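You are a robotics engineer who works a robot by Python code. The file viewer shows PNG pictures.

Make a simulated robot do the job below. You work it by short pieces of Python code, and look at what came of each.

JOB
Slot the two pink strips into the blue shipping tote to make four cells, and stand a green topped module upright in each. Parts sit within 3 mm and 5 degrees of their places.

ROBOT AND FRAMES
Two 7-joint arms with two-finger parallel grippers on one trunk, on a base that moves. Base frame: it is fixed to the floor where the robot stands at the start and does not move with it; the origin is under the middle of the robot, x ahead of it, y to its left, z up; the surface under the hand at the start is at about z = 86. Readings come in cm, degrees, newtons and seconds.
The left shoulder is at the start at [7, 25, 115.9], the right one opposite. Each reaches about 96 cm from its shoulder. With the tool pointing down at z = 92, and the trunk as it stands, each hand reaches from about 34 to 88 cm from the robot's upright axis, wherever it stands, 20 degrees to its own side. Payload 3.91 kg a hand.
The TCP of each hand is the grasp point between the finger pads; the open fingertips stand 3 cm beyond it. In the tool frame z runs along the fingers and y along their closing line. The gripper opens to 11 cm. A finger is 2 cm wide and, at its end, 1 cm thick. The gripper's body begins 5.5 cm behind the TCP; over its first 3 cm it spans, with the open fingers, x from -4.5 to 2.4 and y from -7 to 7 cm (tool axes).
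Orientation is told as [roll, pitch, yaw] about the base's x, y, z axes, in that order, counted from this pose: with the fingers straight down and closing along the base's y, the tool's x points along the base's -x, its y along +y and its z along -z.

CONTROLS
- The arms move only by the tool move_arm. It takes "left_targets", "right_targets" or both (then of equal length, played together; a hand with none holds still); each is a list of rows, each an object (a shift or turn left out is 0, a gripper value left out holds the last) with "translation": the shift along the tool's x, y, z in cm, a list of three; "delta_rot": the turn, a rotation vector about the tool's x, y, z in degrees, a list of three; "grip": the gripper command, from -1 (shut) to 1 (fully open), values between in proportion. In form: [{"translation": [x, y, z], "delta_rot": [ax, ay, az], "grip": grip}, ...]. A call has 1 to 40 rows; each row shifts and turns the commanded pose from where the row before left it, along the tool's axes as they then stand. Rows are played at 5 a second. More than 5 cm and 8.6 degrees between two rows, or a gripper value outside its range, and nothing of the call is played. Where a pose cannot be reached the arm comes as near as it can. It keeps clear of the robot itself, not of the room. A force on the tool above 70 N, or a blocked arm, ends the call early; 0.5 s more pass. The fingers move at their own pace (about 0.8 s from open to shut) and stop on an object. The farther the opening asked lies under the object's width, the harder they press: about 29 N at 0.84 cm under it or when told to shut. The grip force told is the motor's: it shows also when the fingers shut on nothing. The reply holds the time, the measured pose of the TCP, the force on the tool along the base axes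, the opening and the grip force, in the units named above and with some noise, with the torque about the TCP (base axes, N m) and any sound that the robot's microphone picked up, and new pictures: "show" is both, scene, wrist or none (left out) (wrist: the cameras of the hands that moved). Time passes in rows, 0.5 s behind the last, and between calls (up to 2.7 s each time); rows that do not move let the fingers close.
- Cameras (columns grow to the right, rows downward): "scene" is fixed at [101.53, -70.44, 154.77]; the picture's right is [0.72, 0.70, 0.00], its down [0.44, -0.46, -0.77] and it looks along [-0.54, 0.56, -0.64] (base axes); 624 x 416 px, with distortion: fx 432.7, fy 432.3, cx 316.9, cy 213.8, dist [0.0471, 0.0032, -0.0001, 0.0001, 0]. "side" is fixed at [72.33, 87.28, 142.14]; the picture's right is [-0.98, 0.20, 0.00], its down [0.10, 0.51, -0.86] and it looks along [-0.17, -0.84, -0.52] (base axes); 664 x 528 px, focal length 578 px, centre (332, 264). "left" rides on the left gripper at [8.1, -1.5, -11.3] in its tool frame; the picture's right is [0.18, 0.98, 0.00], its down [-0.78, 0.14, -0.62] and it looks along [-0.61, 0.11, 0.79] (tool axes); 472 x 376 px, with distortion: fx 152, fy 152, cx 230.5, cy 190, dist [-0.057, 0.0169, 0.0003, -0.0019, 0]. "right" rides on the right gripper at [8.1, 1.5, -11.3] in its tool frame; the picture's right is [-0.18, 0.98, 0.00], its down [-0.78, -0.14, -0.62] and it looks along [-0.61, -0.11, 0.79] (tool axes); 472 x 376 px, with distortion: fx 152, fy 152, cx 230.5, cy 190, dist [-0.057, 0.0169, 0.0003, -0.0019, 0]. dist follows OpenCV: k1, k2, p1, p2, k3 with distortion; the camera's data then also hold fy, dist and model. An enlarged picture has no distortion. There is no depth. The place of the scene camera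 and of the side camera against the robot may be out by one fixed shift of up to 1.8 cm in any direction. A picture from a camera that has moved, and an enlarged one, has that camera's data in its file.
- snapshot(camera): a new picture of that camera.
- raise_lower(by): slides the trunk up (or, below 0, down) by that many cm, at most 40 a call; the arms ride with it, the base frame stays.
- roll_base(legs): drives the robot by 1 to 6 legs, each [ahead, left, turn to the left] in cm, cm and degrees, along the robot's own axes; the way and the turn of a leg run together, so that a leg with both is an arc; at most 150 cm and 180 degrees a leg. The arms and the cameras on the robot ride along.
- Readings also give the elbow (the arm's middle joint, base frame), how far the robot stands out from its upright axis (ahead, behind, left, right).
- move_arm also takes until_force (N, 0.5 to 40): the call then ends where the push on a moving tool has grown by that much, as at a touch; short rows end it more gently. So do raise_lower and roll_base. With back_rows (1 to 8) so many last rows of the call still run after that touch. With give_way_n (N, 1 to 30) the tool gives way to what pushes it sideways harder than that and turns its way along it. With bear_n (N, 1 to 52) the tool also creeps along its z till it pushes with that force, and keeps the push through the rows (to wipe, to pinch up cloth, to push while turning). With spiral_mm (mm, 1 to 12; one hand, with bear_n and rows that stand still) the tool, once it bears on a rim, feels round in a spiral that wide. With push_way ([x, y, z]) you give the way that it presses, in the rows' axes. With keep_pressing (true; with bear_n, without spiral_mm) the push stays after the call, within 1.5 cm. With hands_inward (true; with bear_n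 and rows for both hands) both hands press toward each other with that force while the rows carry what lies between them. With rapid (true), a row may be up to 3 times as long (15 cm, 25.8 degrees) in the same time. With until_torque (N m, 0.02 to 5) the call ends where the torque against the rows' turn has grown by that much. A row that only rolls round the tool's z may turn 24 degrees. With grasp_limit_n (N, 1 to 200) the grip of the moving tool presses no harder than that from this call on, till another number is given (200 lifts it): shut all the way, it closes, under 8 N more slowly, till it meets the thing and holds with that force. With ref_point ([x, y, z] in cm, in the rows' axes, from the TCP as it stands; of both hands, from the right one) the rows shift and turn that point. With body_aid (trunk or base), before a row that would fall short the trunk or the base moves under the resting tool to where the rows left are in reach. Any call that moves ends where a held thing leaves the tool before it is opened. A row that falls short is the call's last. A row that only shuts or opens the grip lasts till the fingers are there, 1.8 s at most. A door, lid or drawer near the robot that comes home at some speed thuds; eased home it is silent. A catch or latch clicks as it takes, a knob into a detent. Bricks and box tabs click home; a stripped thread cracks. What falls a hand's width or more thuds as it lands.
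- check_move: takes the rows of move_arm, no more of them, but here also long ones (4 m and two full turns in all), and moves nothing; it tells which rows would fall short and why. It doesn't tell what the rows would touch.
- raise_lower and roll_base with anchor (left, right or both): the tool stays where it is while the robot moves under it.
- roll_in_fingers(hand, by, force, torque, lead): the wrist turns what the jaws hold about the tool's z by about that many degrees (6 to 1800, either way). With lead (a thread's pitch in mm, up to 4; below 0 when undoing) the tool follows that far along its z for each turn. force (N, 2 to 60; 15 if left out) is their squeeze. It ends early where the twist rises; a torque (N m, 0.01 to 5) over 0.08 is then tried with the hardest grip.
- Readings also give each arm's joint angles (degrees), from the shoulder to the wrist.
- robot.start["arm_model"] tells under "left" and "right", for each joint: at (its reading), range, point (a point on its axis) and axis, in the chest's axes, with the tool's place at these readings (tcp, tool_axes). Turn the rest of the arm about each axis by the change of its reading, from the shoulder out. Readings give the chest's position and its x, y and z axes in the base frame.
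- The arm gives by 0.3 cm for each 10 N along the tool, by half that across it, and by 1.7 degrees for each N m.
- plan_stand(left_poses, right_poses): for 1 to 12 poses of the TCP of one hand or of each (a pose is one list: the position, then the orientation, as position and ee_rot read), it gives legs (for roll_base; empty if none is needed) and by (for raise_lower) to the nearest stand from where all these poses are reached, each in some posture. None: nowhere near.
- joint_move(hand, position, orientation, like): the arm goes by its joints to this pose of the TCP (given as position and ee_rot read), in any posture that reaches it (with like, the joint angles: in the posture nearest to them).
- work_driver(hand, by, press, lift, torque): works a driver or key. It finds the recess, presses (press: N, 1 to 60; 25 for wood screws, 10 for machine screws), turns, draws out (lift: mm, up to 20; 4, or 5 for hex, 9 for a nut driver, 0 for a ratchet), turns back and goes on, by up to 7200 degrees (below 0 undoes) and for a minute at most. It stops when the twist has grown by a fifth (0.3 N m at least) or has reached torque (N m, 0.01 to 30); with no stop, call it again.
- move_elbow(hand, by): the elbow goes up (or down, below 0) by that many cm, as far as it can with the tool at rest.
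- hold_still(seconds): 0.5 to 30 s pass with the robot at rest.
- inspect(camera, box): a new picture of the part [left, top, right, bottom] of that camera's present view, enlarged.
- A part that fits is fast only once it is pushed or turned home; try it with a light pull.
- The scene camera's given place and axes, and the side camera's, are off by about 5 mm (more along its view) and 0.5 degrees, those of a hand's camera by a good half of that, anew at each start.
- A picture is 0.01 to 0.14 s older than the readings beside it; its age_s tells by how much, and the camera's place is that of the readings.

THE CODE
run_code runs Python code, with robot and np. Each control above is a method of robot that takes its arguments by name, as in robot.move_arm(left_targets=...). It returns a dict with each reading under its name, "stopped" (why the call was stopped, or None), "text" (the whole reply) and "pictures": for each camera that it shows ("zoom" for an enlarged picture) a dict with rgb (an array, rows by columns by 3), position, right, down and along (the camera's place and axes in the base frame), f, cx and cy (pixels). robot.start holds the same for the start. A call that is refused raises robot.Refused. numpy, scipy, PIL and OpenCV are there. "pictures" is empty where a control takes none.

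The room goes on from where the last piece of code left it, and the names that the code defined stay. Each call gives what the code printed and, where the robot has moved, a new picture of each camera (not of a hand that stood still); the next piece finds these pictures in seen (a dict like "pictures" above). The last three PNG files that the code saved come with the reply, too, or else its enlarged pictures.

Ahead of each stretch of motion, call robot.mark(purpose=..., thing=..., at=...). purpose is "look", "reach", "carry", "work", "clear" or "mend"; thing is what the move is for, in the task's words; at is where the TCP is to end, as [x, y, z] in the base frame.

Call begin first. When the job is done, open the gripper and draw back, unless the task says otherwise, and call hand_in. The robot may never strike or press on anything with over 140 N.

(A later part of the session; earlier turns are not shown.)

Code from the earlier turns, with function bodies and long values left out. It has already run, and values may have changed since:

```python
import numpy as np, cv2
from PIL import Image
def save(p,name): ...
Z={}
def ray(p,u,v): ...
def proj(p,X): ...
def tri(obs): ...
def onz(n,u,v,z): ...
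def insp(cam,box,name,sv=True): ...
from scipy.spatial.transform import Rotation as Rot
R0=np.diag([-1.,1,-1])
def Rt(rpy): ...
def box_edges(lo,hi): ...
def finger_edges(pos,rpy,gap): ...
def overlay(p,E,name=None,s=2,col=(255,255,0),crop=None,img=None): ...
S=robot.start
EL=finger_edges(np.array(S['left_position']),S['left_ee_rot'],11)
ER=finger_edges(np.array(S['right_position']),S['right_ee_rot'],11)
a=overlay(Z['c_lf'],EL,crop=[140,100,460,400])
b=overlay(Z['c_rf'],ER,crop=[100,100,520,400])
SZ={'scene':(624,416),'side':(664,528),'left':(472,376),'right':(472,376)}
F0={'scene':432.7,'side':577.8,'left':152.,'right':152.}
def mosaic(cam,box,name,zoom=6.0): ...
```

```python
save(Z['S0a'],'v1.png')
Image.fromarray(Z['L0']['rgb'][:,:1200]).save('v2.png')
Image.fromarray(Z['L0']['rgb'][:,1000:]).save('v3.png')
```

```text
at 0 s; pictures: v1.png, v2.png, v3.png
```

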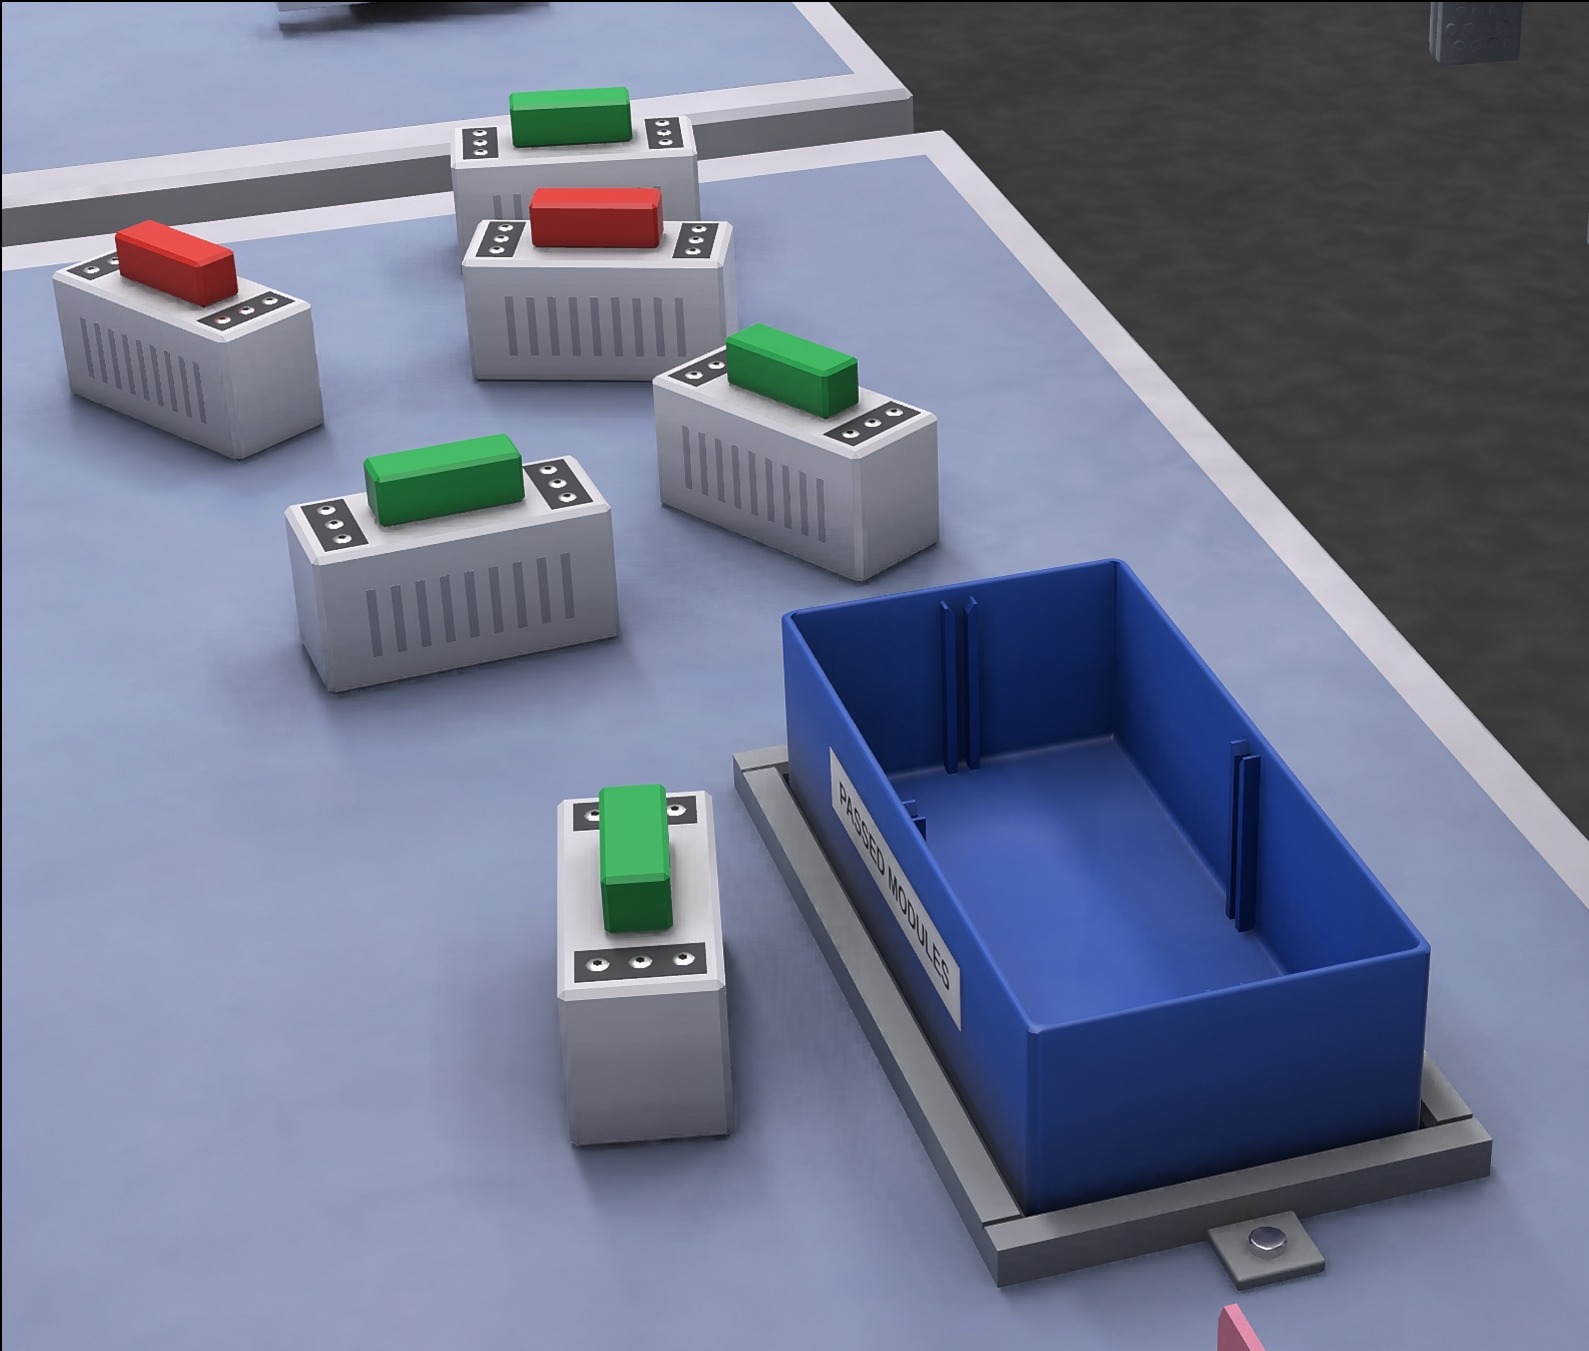

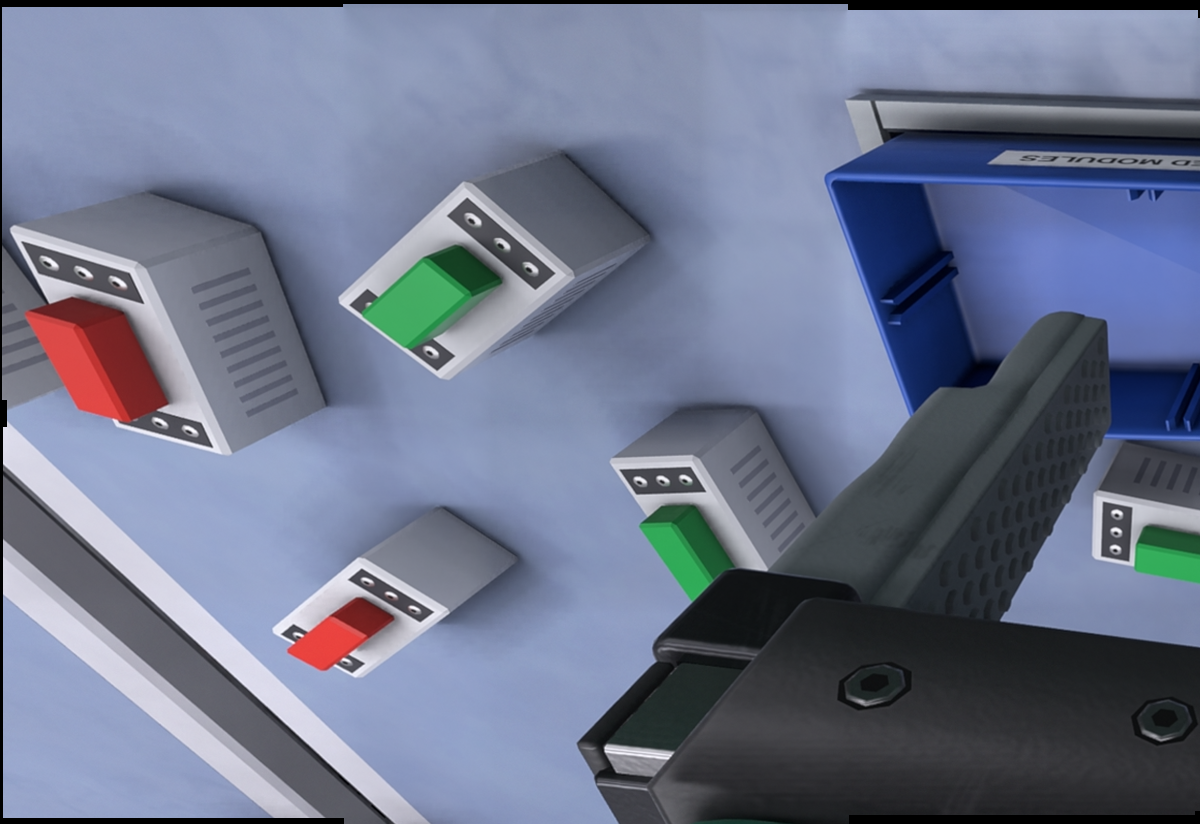

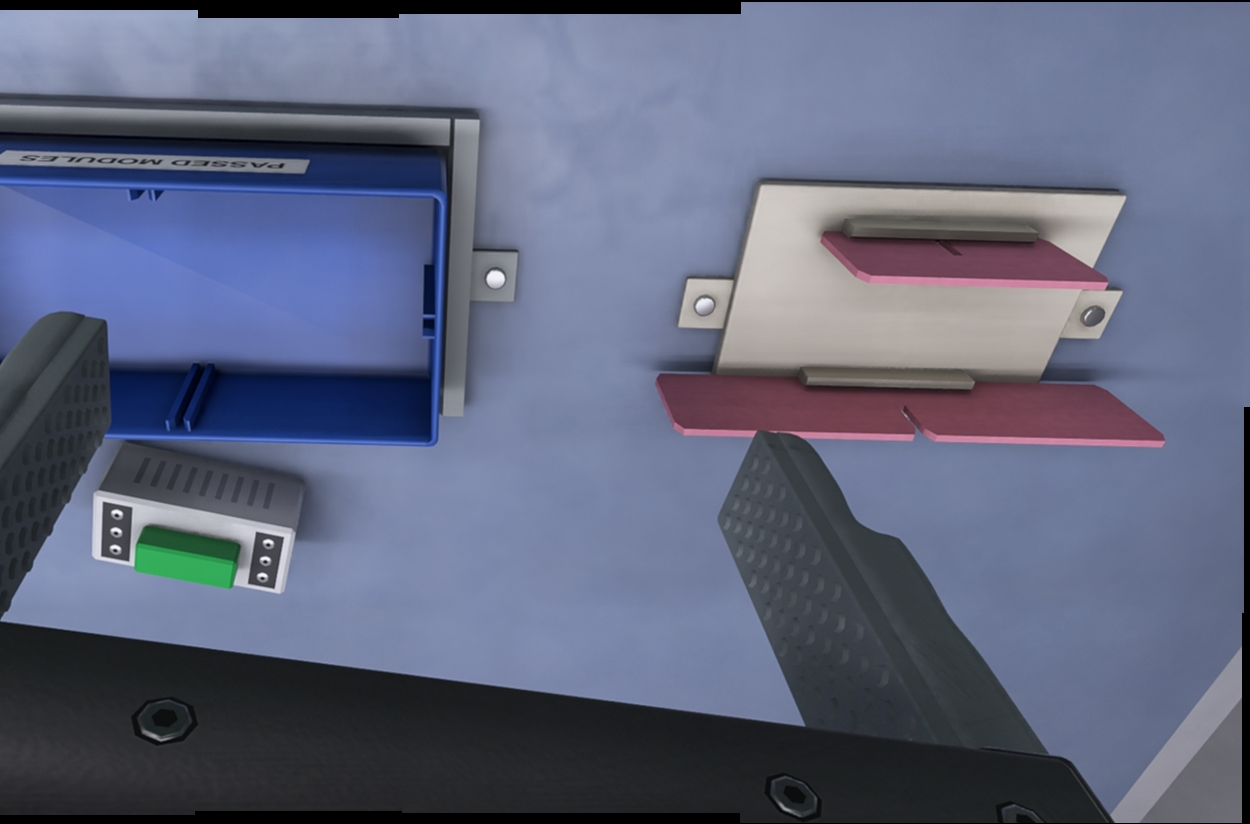

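```python
save(Z['S0b'],'v4.png')
Image.fromarray(Z['R0']['rgb'][:,:1100]).save('v5.png')
Image.fromarray(Z['R0']['rgb'][:,800:]).save('v6.png')
```

```text
at 0 s; pictures: v4.png, v5.png, v6.png
```

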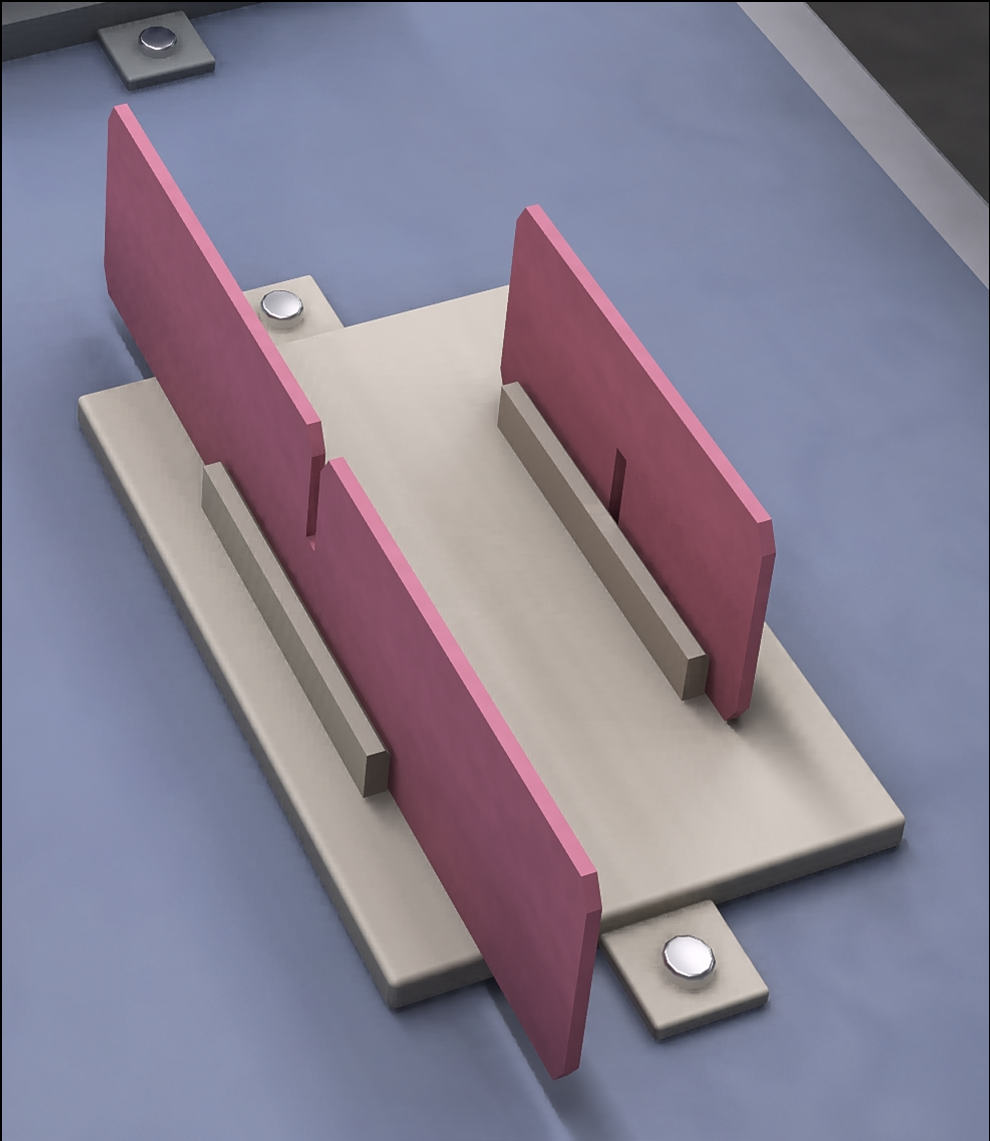

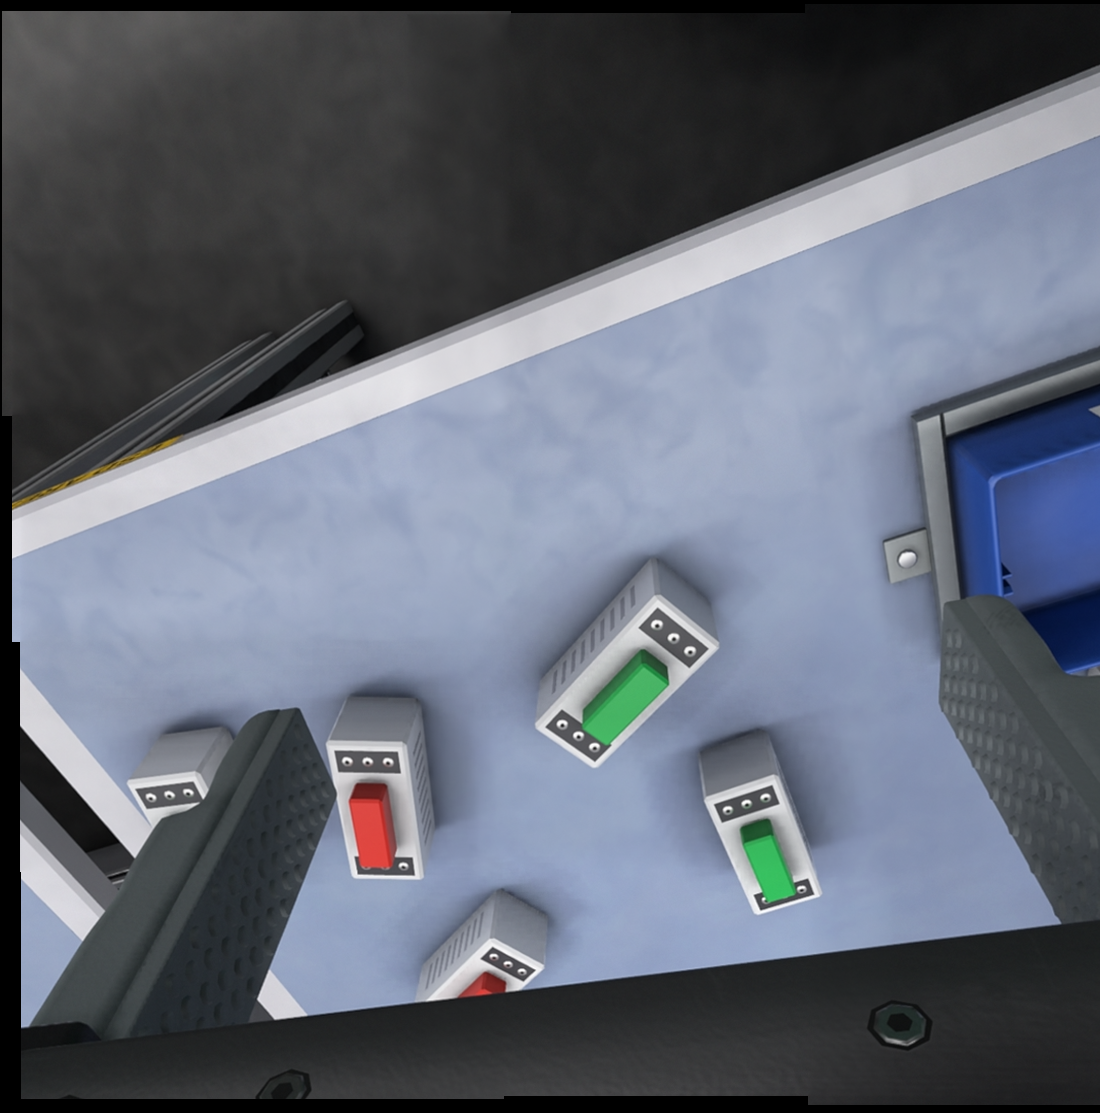

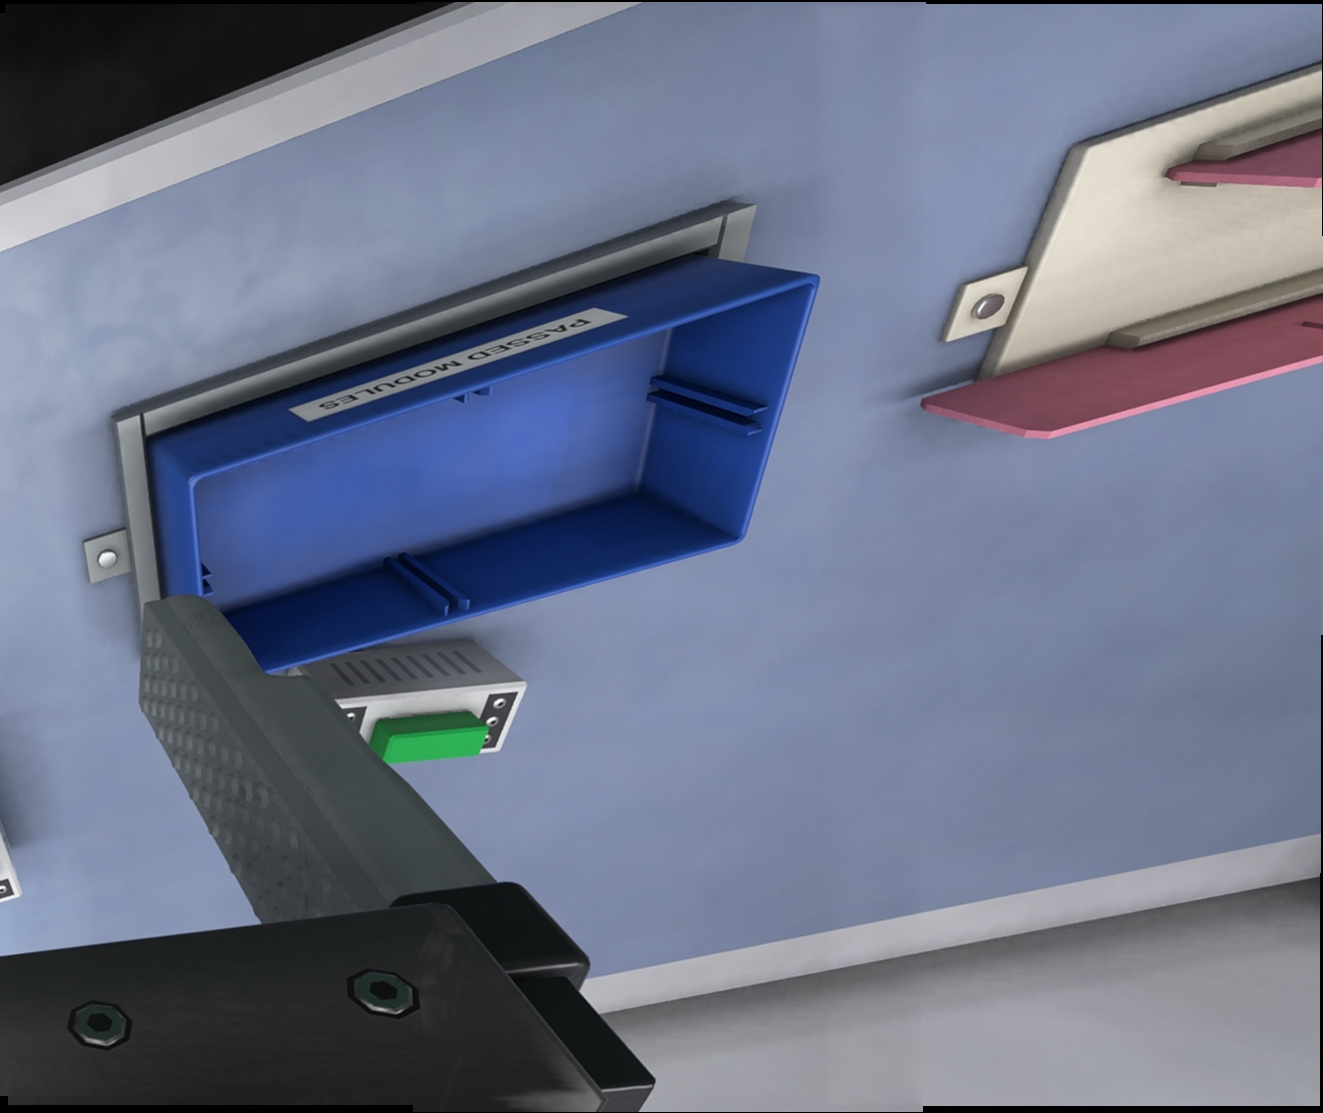

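```python
from scipy.optimize import least_squares
def mount(h):
    s=1 if h=='left' else -1;az=np.radians(10.3);el=np.radians(52.0)
    al=np.array([-np.cos(el)*np.cos(az),s*np.cos(el)*np.sin(az),np.sin(el)]);ri=np.array([s*np.sin(az),np.cos(az),0])
    return np.c_[ri,np.cross(al,ri),al],np.array([8.1,-s*1.47,-11.3])
def camRT(p):
    R=np.c_[p['right'],p['down'],p['along']];U,_,V=np.linalg.svd(R);return U@V,np.array(p['position'],float)
def tool_from_cam(p,h):
    R,t=camRT(p);Rm,tm=mount(h);Rtool=R@Rm.T;return Rtool,t-Rtool@tm
def rpy(R): return Rot.from_matrix(R@R0.T).as_euler('xyz',degrees=True)
for h in ('left','right'):
    R,t=tool_from_cam(S['pictures'][h],h);print(h,t,rpy(R),S[h+'_position'])
def rv(v): return cv2.Rodrigues(np.radians(np.array(v,float)))[0]
def Rz(a): a=np.radians(a);c,s=np.cos(a),np.sin(a);return np.array([[c,-s,0],[s,c,0],[0,0,1]])
P={};PR={}
def par(n,v,s):
    P[n]=np.array(v,float);PR[n]=(np.array(v,float),np.ones(len(v))*np.array(s,float))
par('shift',[0,0,0],1.0)
for c in ('scene','side'): par('cam_'+c,[0]*6,[.4,.4,.6,.45,.45,.45])
for c in ('left','right'): par('cam_'+c,[0]*6,[.3,.3,.4,.3,.3,.3])
for c in SZ: par('f_'+c,[0],0.002)
TP={}
def add_pose(name,h,pic):
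    TP[name]=(h,)+tool_from_cam(pic,h);par('tp_'+name,[0]*6,[.06]*3+[.06]*3)
def toolpose(P,name):
    h,R,t=TP[name];d=P['tp_'+name];return rv(d[3:])@R,t+d[:3]
add_pose('L0','left',Z['L0']);add_pose('R0','right',Z['R0']);Z['L0']['tp']='L0';Z['R0']['tp']='R0'
MT={h:mount(h) for h in ('left','right')}
def campose(P,n):
    p=Z[n];c=p['cam'];d=P['cam_'+c]
    if c in ('scene','side'):
        if 'RT' not in p: p['RT']=camRT(p)
        R,t=p['RT'];t=t+P['shift']
    else:
        Rt_,tt=toolpose(P,p['tp']);Rm,tm=MT[c];R,t=Rt_@Rm,tt+Rt_@tm
    return R@rv(d[3:]),t+R@d[:3],p['f']*(1+P['f_'+c][0])
def cp(n):
    R,t,f=campose(P,n);q=dict(Z[n]);q.update(position=t,right=R[:,0],down=R[:,1],along=R[:,2],f=f);return q
def pj(C,n,X):
    R,t,f=C;Y=(np.atleast_2d(X)-t)@R;return np.c_[f*Y[:,0]/Y[:,2]+Z[n]['cx'],f*Y[:,1]/Y[:,2]+Z[n]['cy']]
OBS={}  # key -> (pic, fn(P)->Nx3, uv, normal or None, sigma)
def resid(P,keys,split=False):
    C={};out={}
    for k in keys:
        n,fn,uv,nr,sg=OBS[k]
        if n not in C: C[n]=campose(P,n)
        e=pj(C[n],n,fn(P))-uv
        e=e.ravel() if nr is None else (e*nr).sum(1)
        out[k]=e if split else e/sg
    return out if split else np.concatenate(list(out.values()))
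SD={}
def solve(free=None,keys=None,show=True):
    free=list(P) if free is None else free;keys=list(OBS) if keys is None else keys
    idx=np.cumsum([0]+[len(P[k]) for k in free])
    def un(x):
        Q=dict(P)
        for i,k in enumerate(free): Q[k]=x[idx[i]:idx[i+1]]
        return Q
    m=np.concatenate([PR[k][0] for k in free]);s=np.concatenate([PR[k][1] for k in free])
    def F(x):
        r=resid(un(x),keys);r=np.sign(r)*np.sqrt(4*np.log1p(r*r/4));return np.r_[r,(x-m)/s]
    r=least_squares(F,np.concatenate([P[k] for k in free]),method='lm',x_scale='jac',max_nfev=25*(idx[-1]+1),xtol=1e-6,ftol=1e-5)
    P.update(un(r.x));sd=np.sqrt(np.diag(np.linalg.inv(r.jac.T@r.jac)))
    for i,k in enumerate(free): SD[k]=sd[idx[i]:idx[i+1]]
    if show:
        for k in (free if show is True else show): print(k,P[k],'+-',SD[k])
def rms(keys=None):
    print({k:round(float(np.sqrt(np.mean(e**2))),1) for k,e in resid(P,list(OBS) if keys is None else keys,True).items()})
SC={'C0':dict(m1=[(1282,594),(1305,607),(1328,620),(1438,541)],m2=[(674,781),(737,785),(664,933),(697,935),(730,937)],m3=[(1007,878),(994,898),(981,918),(1213,962),(1201,983),(1189,1005)],m4=[(118,1379),(150,1356),(180,1333),(285,1551),(316,1525),(348,1500)],r1=[(409,1139),(439,1123),(469,1107),(542,1307),(574,1289),(605,1271)],r2=[(898,1373),(937,1375),(976,1377),(911,1616),(953,1618),(995,1620)]),
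'S0a':dict(m1=[(594,815),(675,809),(597,963),(640,960),(683,957)],m2=[(694,374),(716,364),(850,433),(872,422),(894,411)],m3=[(326,509),(334,523),(342,538),(548,469),(557,482),(567,496)],m4=[(479,132),(480,142),(481,151),(662,123),(664,132),(665,142)],r1=[(505,227),(501,238),(496,249),(698,229),(696,240),(693,251)],r2=[(92,270),(222,319),(246,309),(270,299)]),
'L0':dict(m1=[(1117,514),(1116,532),(1115,549),(1268,544),(1265,561),(1262,577)],m2=[(472,219),(501,244),(530,268),(431,352)],m3=[(639,481),(662,480),(685,479)],r1=[(47,262),(83,272),(117,282),(160,423),(190,430)],r2=[(368,581),(391,595),(414,609)]),
'R0':dict(m1=[(1299,703),(1293,721),(1151,716)],m2=[(657,625),(674,638),(690,651),(562,724),(578,736),(594,748)],m3=[(728,810),(747,804),(765,798),(801,889)],m4=[(151,798),(170,795),(188,793)],r1=[(347,762),(367,762),(388,762),(403,867)],r2=[(494,957),(508,964),(523,972)])}
par('scr',[3.5,1.0,90.7],1)
ini=dict(m1=[(1305,607),(1415,529)],m2=[(705,783),(697,935)],m3=[(994,898),(1201,983)],m4=[(150,1356),(316,1525)],r1=[(439,1123),(574,1289)],r2=[(937,1375),(953,1618)])
for m,(a,b) in ini.items():
    A,B=onz('C0',*a,90.7),onz('C0',*b,90.7);d=B-A;par(m,[*((A+B)/2)[:2],np.degrees(np.arctan2(d[1],d[0]))],[5,5,20]);print(m,P[m],np.linalg.norm(d))
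SI=np.array([(i,j) for i in (-1,1) for j in (-1,0,1)])
def place(q,L): return np.atleast_2d(L)@Rz(q[2]).T+[q[0],q[1],0]
def screws(P,m): s=P['scr'];return place(P[m],np.c_[SI*s[:2],np.full(6,s[2])])
import itertools
for n,D in SC.items():
    for m,uv in D.items():
        W=np.array([onz(n,*q,90.7) for q in uv]);M=screws(P,m)
        def cost(ix): e=W-M[list(ix)];return ((e-e.mean(0))**2).sum()*5+(e.mean(0)**2).sum()
        ix=list(min(itertools.permutations(range(6),len(uv)),key=cost))
        OBS[n+'_'+m]=(n,lambda P,m=m,ix=ix:screws(P,m)[ix],np.array(uv,float),None,1.)
BO={'bt+':dict(S0a=(1267,1238),S0b=(158,38),L0=(1495,279)),'bt-':dict(C0=(909,710),R0=(907,559)),'bs-':dict(C0=(1312,298),S0b=(282,304),L0=(1705,305),R0=(1790,306)),'bs+':dict(C0=(1450,144),S0b=(689,956),L0=(2094,316))}
par('bz',[86.4],2)
for b,D in BO.items():
    par(b,tri([(n,*uv) for n,uv in D.items()])[0][:2],5)
    for n,uv in D.items(): OBS[n+'_'+b]=(n,lambda P,b=b:np.r_[P[b],P['bz']],np.array([uv],float),None,1.)
par('gs',[0.5,1.8,-4.3],1);par('gh',[2.1,3.2,5.2,-6.5],1);par('gt',[0.95,0.0,3.0],[.2,.2,.03])
def gpt(P,k,a,b,gap):
    if k=='s': g=P['gs'];return [a*g[0],b*(gap/2+g[1]),g[2]]
    if k=='h': g=P['gh'];return [a*g[0],np.sign(b)*g[abs(b)],g[3]]
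    if k=='t': g=P['gt'];return [a*g[0],b*(gap/2+g[1]),g[2]]
def gobs(n,tp,L,gap=11.0,sg=1.):
    def fn(P):
        R,t=toolpose(P,tp);return np.array([gpt(P,*l[:3],gap) for l in L])@R.T+t
    OBS[n+'_g'+L[0][0]+tp]=(n,fn,np.array([l[3:] for l in L],float),None,sg)
gobs('S0f','L0',[('s',-1,1,584,704),('s',1,1,637,701),('h',-1,1,431,566),('h',-1,2,462,594)])
gobs('S0f','R0',[('s',-1,1,210,162),('s',1,1,248,161),('h',-1,1,114,79),('h',-1,2,129,91)])
gobs('C0f','R0',[('s',1,-1,112,369),('s',-1,-1,137,380),('h',-1,-2,245,319),('h',-1,-1,299,299),('h',-1,2,474,236)])
gobs('C0f','L0',[('s',1,-1,913,212),('s',-1,-1,937,219),('h',-1,-2,1024,172),('h',-1,-1,1056,159)])
gobs('L0','L0',[('h',1,-2,875,685),('h',1,-1,1164,719),('h',1,1,1794,795)],sg=2.)
gobs('R0','R0',[('h',1,-1,285,1088),('h',1,1,899,1023),('h',1,2,1183,992)],sg=2.)
gobs('L0','L0',[('t',1,-1,1106,320),('t',-1,-1,1111,420),('t',1,1,1760,431),('t',-1,1,1718,519)],sg=4.)
gobs('R0','R0',[('t',1,-1,299,708),('t',-1,-1,336,792),('t',1,1,945,603),('t',-1,1,940,700)],sg=4.)
gobs('S0f','L0',[('t',-1,-1,361,873),('t',1,-1,439,869)],sg=3.)
gobs('C0f','R0',[('t',1,1,420,487),('t',-1,1,463,506)],sg=3.)
gobs('C0f','L0',[('t',1,1,1067,324),('t',-1,1,1105,337)],sg=3.)
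import time;t0=time.time();solve();rms();print(time.time()-t0,[P['f_'+c]*100 for c in SZ])
```

```text
left [ 47.19  16.57 116.48] [-0.05  0.12  0.01] [47.4, 16.46, 116.43]
right [ 45.95 -20.18 120.8 ] [0.05 0.05 0.12] [45.98, -20.18, 120.86]
m1 [68.7   8.34 85.77] 7.336364810362767
m2 [ 60.67 -21.59 -50.37] 7.376621629429311
m3 [ 72.74 -15.33  12.69] 7.390977592076432
m4 [ 66.37 -47.61  -1.79] 7.388511811672412
r1 [ 66.18 -36.67 -11.61] 7.427261414287639
r2 [ 81.67 -35.11 -48.97] 7.356726754899239
shift [-0.36 -0.33 -0.41] +- [0.3  0.33 0.31]
cam_scene [ 0.04  0.22 -0.84  0.3   0.03 -0.38] +- [0.31 0.3  0.37 0.05 0.08 0.06]
cam_side [ 0.42  0.19 -0.13  0.   -0.2  -0.41] +- [0.31 0.31 0.38 0.03 0.07 0.06]
cam_left [-0.08  0.18  0.36 -0.12  0.17 -0.18] +- [0.02 0.03 0.07 0.08 0.07 0.08]
cam_right [-0.21 -0.22  0.15 -0.04 -0.16 -0.11] +- [0.02 0.03 0.07 0.08 0.07 0.08]
f_scene [-0.] +- [0.]
f_side [-0.] +- [0.]
f_left [-0.] +- [0.]
f_right [0.] +- [0.]
tp_L0 [ 0.05 -0.02  0.03  0.   -0.    0.02] +- [0.05 0.06 0.04 0.05 0.06 0.06]
tp_R0 [-0.05  0.02 -0.03 -0.01 -0.   -0.02] +- [0.05 0.06 0.04 0.05 0.06 0.06]
scr [ 3.7   1.11 90.95] +- [0.01 0.01 0.09]
m1 [68.48  8.19 86.48] +- [0.07 0.06 0.17]
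m2 [ 60.7  -22.1  -50.21] +- [0.07 0.07 0.16]
m3 [ 72.73 -15.75  12.97] +- [0.08 0.07 0.21]
m4 [ 66.61 -48.19  -1.5 ] +- [0.09 0.12 0.19]
r1 [ 66.33 -37.24 -11.39] +- [0.08 0.1  0.17]
r2 [ 81.79 -35.6  -48.84] +- [0.11 0.1  0.17]
bz [86.54] +- [0.1]
bt+ [53.94 20.69] +- [0.06 0.07]
bt- [58.25 -6.9 ] +- [0.07 0.06]
bs- [53.39 30.58] +- [0.07 0.09]
bs+ [50.53 48.78] +- [0.08 0.12]
gs [ 0.54  1.64 -4.88] +- [0.01 0.04 0.05]
gh [ 2.33  2.52  4.59 -6.43] +- [0.02 0.01 0.02 0.05]
gt [0.95 0.1  3.  ] +- [0.02 0.03 0.03]
{'C0_m1': 0.6, 'C0_m2': 0.3, 'C0_m3': 0.2, 'C0_m4': 0.3, 'C0_r1': 0.3, 'C0_r2': 0.4, 'S0a_m1': 0.4, 'S0a_m2': 0.2, 'S0a_m3': 0.2, 'S0a_m4': 0.4, 'S0a_r1': 0.5, 'S0a_r2': 0.6, 'L0_m1': 0.2, 'L0_m2': 0.4, 'L0_m3': 0.3, 'L0_r1': 0.5, 'L0_r2': 0.4, 'R0_m1': 0.6, 'R0_m2': 0.4, 'R0_m3': 0.4, 'R0_m4': 0.3, 'R0_r1': 0.4, 'R0_r2': 0.5, 'S0a_bt+': 0.2, 'S0b_bt+': 0.4, 'L0_bt+': 0.4, 'C0_bt-': 0.4, 'R0_bt-': 0.4, 'C0_bs-': 0.6, 'S0b_bs-': 0.0, 'L0_bs-': 0.2, 'R0_bs-': 0.2, 'C0_bs+': 0.2, 'S0b_bs+': 0.0, 'L0_bs+': 0.2, 'S0f_gsL0': 0.4, 'S0f_gsR0': 0.6, 'C0f_gsR0': 0.3, 'C0f_gsL0': 0.2, 'L0_ghL0': 1.0, 'R0_ghR0': 1.5, 'L0_gtL0': 1.5, 'R0_gtR0': 0.7, 'S0f_gtL0': 0.8, 'C0f_gtR0': 0.8, 'C0f_gtL0': 0.4}
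1.1688871383666992 [array([-0.06]), array([-0.06]), array([-0.02]), array([0.01])]
at 0 s; pictures: none, as the robot has not moved
```

```python
# strip: dims = half length, half thickness, height, top chamfer (y,z), bottom chamfer (y,z), notch half width, mouth half width, mouth depth, notch depth
par('dL',[11.05],1);par('dS',[5.1],1);par('ds',[.15,5.4,.3,.6,.3,.6],1);par('dn',[.2,.5,.6,2.7],1)
par('pL',[55.5,40.2,86.7,0,0,8.8],[3,3,3,.2,3,3]);par('pS',[48.6,39.1,86.7,0,0,8.8],[3,3,3,.2,3,3])
def spt(P,w,sx,sy,k):
    l=P['d'+w][0];t,h,a,b,c,d=P['ds'];n0,n1,n2,n3=P['dn']
    y,z={'top':(l-a,h),'tc':(l,h-b),'bc':(l,d),'bot':(l-c,0),'nm':(n1,h),'nc':(n0,h-n2),'nb':(n0,h-n3)}[k]
    if w=='S' and k[0]=='n': z=h-z
    return [sx*t,sy*y,z]
def pose6(q): return Rz(q[5])@rv([q[3],q[4],0]),np.array(q[:3])
def sworld(P,pn,L): R,t=pose6(P[pn]);return np.atleast_2d(L)@R.T+t
def sobs(n,w,pn,L,sg=1.5):
    OBS[n+'_pts'+pn]=(n,lambda P:sworld(P,pn,[spt(P,w,*l[:3]) for l in L]),np.array([l[3:] for l in L],float),None,sg)
sobs('S0b','L','pL',[(1,-1,'top',114,106),(-1,-1,'top',127,104),(1,1,'top',581,876),(-1,1,'top',597,873),(1,1,'tc',587,911),(-1,1,'tc',602,907),(1,1,'bc',565,1074),(-1,1,'bc',579,1070),(1,1,'bot',555,1079),(1,-1,'tc',108,120),(1,-1,'bc',104,266),(1,-1,'bot',109,294),(1,-1,'nm',306,424),(-1,-1,'nm',320,420),(1,1,'nm',329,461),(-1,1,'nm',344,457),(1,-1,'nc',312,458),(-1,-1,'nc',325,455),(1,-1,'nb',306,537),(1,1,'nb',313,550)])
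sobs('S0b','S','pS',[(1,-1,'top',526,208),(-1,-1,'top',539,205),(1,1,'top',757,522),(-1,1,'top',772,519),(1,1,'tc',762,556),(-1,1,'tc',776,553),(1,1,'bc',737,712),(-1,1,'bc',750,708),(1,1,'bot',728,720),(1,-1,'tc',517,221),(1,-1,'bc',500,368)])
sobs('C0','L','pL',[(1,1,'top',1553,56),(1,-1,'top',1396,232),(1,-1,'bc',1375,328)])
sobs('C0','S','pS',[(1,1,'top',1379,63),(1,-1,'top',1305,137)])
sobs('L0','L','pL',[(1,-1,'top',1684,435),(1,1,'top',2162,446),(-1,-1,'bot',1659,374),(1,-1,'nm',1913,440),(1,1,'nm',1936,441)])
sobs('L0','S','pS',[(1,-1,'top',1868,283),(1,1,'top',2104,290)])
sobs('R0','L','pL',[(1,-1,'top',1849,438),(1,-1,'tc',1825,437)])
solve(['dL','dS','ds','dn','pL','pS'],[k for k in OBS if 'pts' in k]);rms([k for k in OBS if 'pts' in k])
def tri2(obs): return tri([(cp(n),u,v) for n,u,v in obs])
K={'A':[('S0a',788,615),('C0',1080,609)],'B':[('S0a',1117,561),('C0',843,513),('L0',831,178),('R0',992,478)],'C':[('S0a',1426,946),('C0',1097,266),('L0',1443,195),('R0',1616,279)],'D':[('S0a',1035,1030),('C0',1316,340),('L0',1435,442),('R0',1543,540)]}
KK={k:tri2(o) for k,o in K.items()};print(KK)
c=np.mean([KK[k][0] for k in KK],0);print(c)
par('tote',[c[0],c[1],8.85],[2,2,3])
def tl(X): return (np.array(X)-[*P['tote'][:2],0])@Rz(P['tote'][2])
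for k in KK: print(k,tl(KK[k][0]))
print('floor corner',tl(tri2([('S0a',1113,738),('C0',835,619)])[0]))
print('rib+y bottom',tl(tri2([('C0',1186,424),('R0',1447,398)])[0]),tl(tri2([('C0',1167,416),('R0',1451,377)])[0]))
print('rib-y bottom',tl(tri2([('S0a',948,773),('L0',958,273)])[0]),tl(tri2([('S0a',980,767),('L0',951,251)])[0]))
print('rib-x bottom',tl(tri2([('S0a',1239,932),('C0',972,495)])[0]))
print('mat corner',onz(cp('S0a'),926,156,86))
print('green top',tri2([('S0a',603,875),('C0',1419,514)]),tri2([('S0a',665,873),('C0',1386,500)]))
```

```text
dL [11.02] +- [0.02]
dS [5.03] +- [0.02]
ds [0.15 5.48 0.3  0.59 0.28 0.54] +- [0.01 0.04 0.02 0.02 0.03 0.04]
dn [0.19 0.53 0.61 2.78] +- [0.02 0.02 0.04 0.03]
pL [55.43 40.26 86.73 -0.01  0.13  8.97] +- [0.02 0.02 0.04 0.1  0.2  0.06]
pS [48.47 39.14 86.7  -0.02  0.42  8.97] +- [0.02 0.03 0.04 0.15 0.28 0.15]
{'S0b_ptspL': 0.8, 'S0b_ptspS': 0.7, 'C0_ptspL': 1.5, 'C0_ptspS': 0.4, 'L0_ptspL': 0.6, 'L0_ptspS': 0.9, 'R0_ptspL': 0.3}
{'A': (array([63.01, -3.37, 92.43]), [0.01, 0.01]), 'B': (array([52.7 , -4.99, 92.37]), [0.06, 0.06, 0.03, 0.08]), 'C': (array([49.19, 17.23, 92.45]), [0.07, 0.07, 0.04, 0.02]), 'D': (array([59.54, 18.92, 92.45]), [0.01, 0.03, 0.03, 0.06])}
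[56.11  6.95 92.42]
A [  5.23 -11.26  92.43]
B [ -5.2  -11.27  92.37]
C [-5.26 11.23 92.45]
D [ 5.23 11.3  92.45]
floor corner [ -5.12 -10.88  86.49]
rib+y bottom [ 0.42 10.65 86.34] [-0.54 10.62 86.38]
rib-y bottom [  0.52 -10.71  86.33] [ -0.5  -10.71  86.36]
rib-x bottom [-4.84  0.29 86.23]
mat corner [ 50.95 -56.31  86.  ]
green top (array([69.38, 10.45, 92.79]), [0.06, 0.06]) (array([67.84, 10.51, 92.68]), [0.0, 0.0])
at 0 s; pictures: none, as the robot has not moved
```

```python
from scipy.ndimage import map_coordinates, gaussian_filter1d
def find_edge(n,uv,tg,r=4,minc=6):
    im=Z[n]['rgb'];nr=np.array([-tg[1],tg[0]]);s=np.arange(-r-3,r+3.01,.25);a=np.arange(-4,4.1,1)
    Q=uv+s[:,None,None]*nr+a[None,:,None]*tg-0.0
    if Q[...,0].min()<4 or Q[...,1].min()<4 or Q[...,0].max()>im.shape[1]-5 or Q[...,1].max()>im.shape[0]-5: return None
    pr=cv2.remap(im,Q[...,0].astype(np.float32),Q[...,1].astype(np.float32),cv2.INTER_LINEAR).astype(float).mean(1)
    g=np.linalg.norm(gaussian_filter1d(pr,3.2,axis=0,order=1),axis=1)*4
    w=np.abs(s)<=r;i=np.argmax(g*w*np.exp(-(s/(1.5*r))**2/2))
    if g[i]<minc or abs(s[i])>=r-.2: return None
    while i+1<len(g)-1 and g[i+1]>g[i]: i+=1
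    while i>1 and g[i-1]>g[i]: i-=1
    return uv+s[i]*nr,nr,pr[0],pr[-1]
def is_pink(c): return c[0]>c[1]*1.25 and c[0]>c[2]*1.05
def is_blue(c): return c[2]>c[0]*1.9 and c[2]>30
def is_green(c): return c[1]>c[0]*1.5 and c[1]>c[2]*1.25
def edge_obs(key,n,efn,r=4,step=25,test=None,sg=1.5,minc=6,mx=14):
    E=efn(P);C=campose(P,n);I=[];T=[];UV=[];N=[]
    for i,(a,b) in enumerate(E):
        if min((a-C[1])@C[0][:,2],(b-C[1])@C[0][:,2])<1: continue
        q=pj(C,n,[a,b]);L=np.linalg.norm(q[1]-q[0])
        if L<14: continue
        k=int(np.clip(L/step,1,mx))
        for t in (np.arange(k)+.5)/k*.9+.05:
            f=find_edge(n,pj(C,n,a+(b-a)*t)[0],(q[1]-q[0])/L,r,minc)
            if f is None or (test and not test(f[2],f[3])): continue
            I.append(i);T.append(t);UV.append(f[0]);N.append(f[1])
    if not I: OBS.pop(key,None);return 0
    I=np.array(I);T=np.array(T)[:,None]
    def fn(P): E=efn(P);return E[I,0]*(1-T)+E[I,1]*T
    OBS[key]=(n,fn,np.array(UV),np.array(N),sg);return len(I)
OUT=[(-1,'bot'),(1,'bot'),(1,'bc'),(1,'tc'),(1,'top'),(-1,'top'),(-1,'tc'),(-1,'bc')]
def strip_sil(n,w,posefn):
    R,t=posefn(P);c=(campose(P,n)[1]-t)@R;L=[]
    for i in range(8):
        a,b=OUT[i],OUT[(i+1)%8];A,B=np.array(spt(P,w,0,*a)),np.array(spt(P,w,0,*b));d=B-A;nn=np.array([0,d[2],-d[1]])
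        vis=nn@(c-A)>0
        for sx in (1,-1):
            if (sx*c[0]>P['ds'][0])!=vis: L.append((sx,a,b))
    def efn(P):
        R,t=posefn(P);return np.array([[spt(P,w,sx,*a),spt(P,w,sx,*b)] for sx,a,b in L])@R.T+t
    return efn
par('dt',[5.25,11.25,92.35,.125],[.3,.3,.3,.03])   # rim centre line, rim radius
def tote_sil(n,tn='tote'):
    c=tl(campose(P,n)[1]);L=[]
    cs=[(1,-1),(1,1),(-1,1),(-1,-1)];a,b,z,r=P['dt']
    for i in range(4):
        p,q=cs[i],cs[(i+1)%4];A=np.array([p[0]*a,p[1]*b,z]);B=np.array([q[0]*a,q[1]*b,z]);o=np.cross(B-A,c-A);o/=np.linalg.norm(o)
        out=np.array([(p[0]+q[0])/2,(p[1]+q[1])/2,0])
        if o@out<0:o=-o
        L.append(('r',p,q,o if out@(c-A)<0 else -o))
        if (p[0]*c[0]>a)!=(p[1]*c[1]>b):
            o=np.cross([0,0,1.],c-A);o/=np.linalg.norm(o)
            if o[:2]@np.array(p)<0:o=-o
            L.append(('v',p,q,o))
    def efn(P):
        a,b,z,r=P['dt'];rc=P['rc'][0];E=[]
        for k,p,q,o in L:
            if k=='r':E.append([np.array([p[0]*a,p[1]*b,z])+o*r,np.array([q[0]*a,q[1]*b,z])+o*r])
            else:
                A=np.array([p[0]*(a+r-rc),p[1]*(b+r-rc),z-.3])+o*rc;E.append([A,A-[0,0,3.8]])
        return place(P[tn],np.array(E).reshape(-1,3)).reshape(-1,2,3)
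    return efn
par('rc',[.25],.1)
xor=lambda f:(lambda a,b:f(a)!=f(b))
par('rib',[.22,.52,10.68,4.72,91.5],[.2,.2,.2,.2,.01]);par('ribo',[0,0],0.2)
def rib_edges(P,tn='tote'):
    g,o,y,x,z=P['rib'];E=[];ox,oy=P['ribo']
    for s in (-1,1):
        for u in (-o,-g,g,o):
            E.append([[u+ox,s*y,86.4],[u+ox,s*y,z]]);E.append([[s*x,u+oy,86.4],[s*x,u+oy,z]])
    return place(P[tn],np.array(E).reshape(-1,3)).reshape(-1,2,3)
for it in range(2):
    for n in ('S0b','C0','L0','R0'):
        for w in 'LS': edge_obs(n+'_e'+w,n,strip_sil(n,w,lambda P,w=w:pose6(P['p'+w])),test=xor(is_pink))
    for n in ('S0a','C0','L0','R0'): edge_obs(n+'_et',n,tote_sil(n),r=5-2*it,test=lambda a,b:is_blue(a) or is_blue(b))
    solve(show=['dL','dS','ds','pL','pS','tote','dt','rc'])
rms([k for k in OBS if '_e' in k])
def draw(n,E,keys,name,s=2,crop=None):
    im=overlay(cp(n),E,s=s)
    for k in keys:
        if k in OBS:
            for q in OBS[k][2]: cv2.circle(im,tuple(int(v) for v in (q+.5)*s),2,(255,0,0),-1)
    if crop: im=im[crop[1]*s:crop[3]*s,crop[0]*s:crop[2]*s]
    if name: Image.fromarray(im).save(name)
    return im
draw('S0a',rib_edges(P),['S0a_et'],'o1.png',crop=[760,540,1460,1100])
draw('C0',rib_edges(P),['C0_et','C0_eL','C0_eS'],'o2.png',crop=[820,40,1580,640])
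draw('L0',rib_edges(P),['L0_et'],'o3.png',crop=[800,130,1480,470]);
```

```text
dL [11.02] +- [0.03]
dS [5.03] +- [0.02]
ds [0.15 5.54 0.3  0.6  0.29 0.58] +- [0.   0.03 0.01 0.02 0.02 0.03]
pL [55.5  40.26 86.66 -0.06  0.1   8.91] +- [0.08 0.1  0.09 0.08 0.12 0.09]
pS [48.54 39.13 86.62 -0.13  0.41  8.99] +- [0.07 0.1  0.09 0.14 0.17 0.13]
tote [56.13  6.93  8.91] +- [0.05 0.05 0.09]
dt [ 5.31 11.29 92.35  0.11] +- [0.01 0.03 0.08 0.01]
rc [0.3] +- [0.06]
dL [11.03] +- [0.03]
dS [5.03] +- [0.02]
ds [0.15 5.53 0.3  0.6  0.29 0.58] +- [0.   0.03 0.01 0.02 0.02 0.03]
pL [55.49 40.26 86.66 -0.05  0.12  8.92] +- [0.08 0.1  0.09 0.08 0.12 0.09]
pS [48.53 39.13 86.62 -0.11  0.41  8.95] +- [0.07 0.1  0.09 0.14 0.17 0.13]
tote [56.13  6.93  8.92] +- [0.05 0.05 0.09]
dt [ 5.3  11.29 92.36  0.11] +- [0.01 0.03 0.08 0.01]
rc [0.29] +- [0.06]
{'S0b_eL': 0.2, 'S0b_eS': 0.5, 'C0_eL': 0.9, 'C0_eS': 1.2, 'L0_eL': 0.8, 'L0_eS': 1.5, 'R0_eL': 0.4, 'R0_eS': 0.7, 'S0a_et': 1.4, 'C0_et': 0.7, 'L0_et': 1.5, 'R0_et': 1.5}
at 0 s; pictures: o1.png, o2.png, o3.png
```

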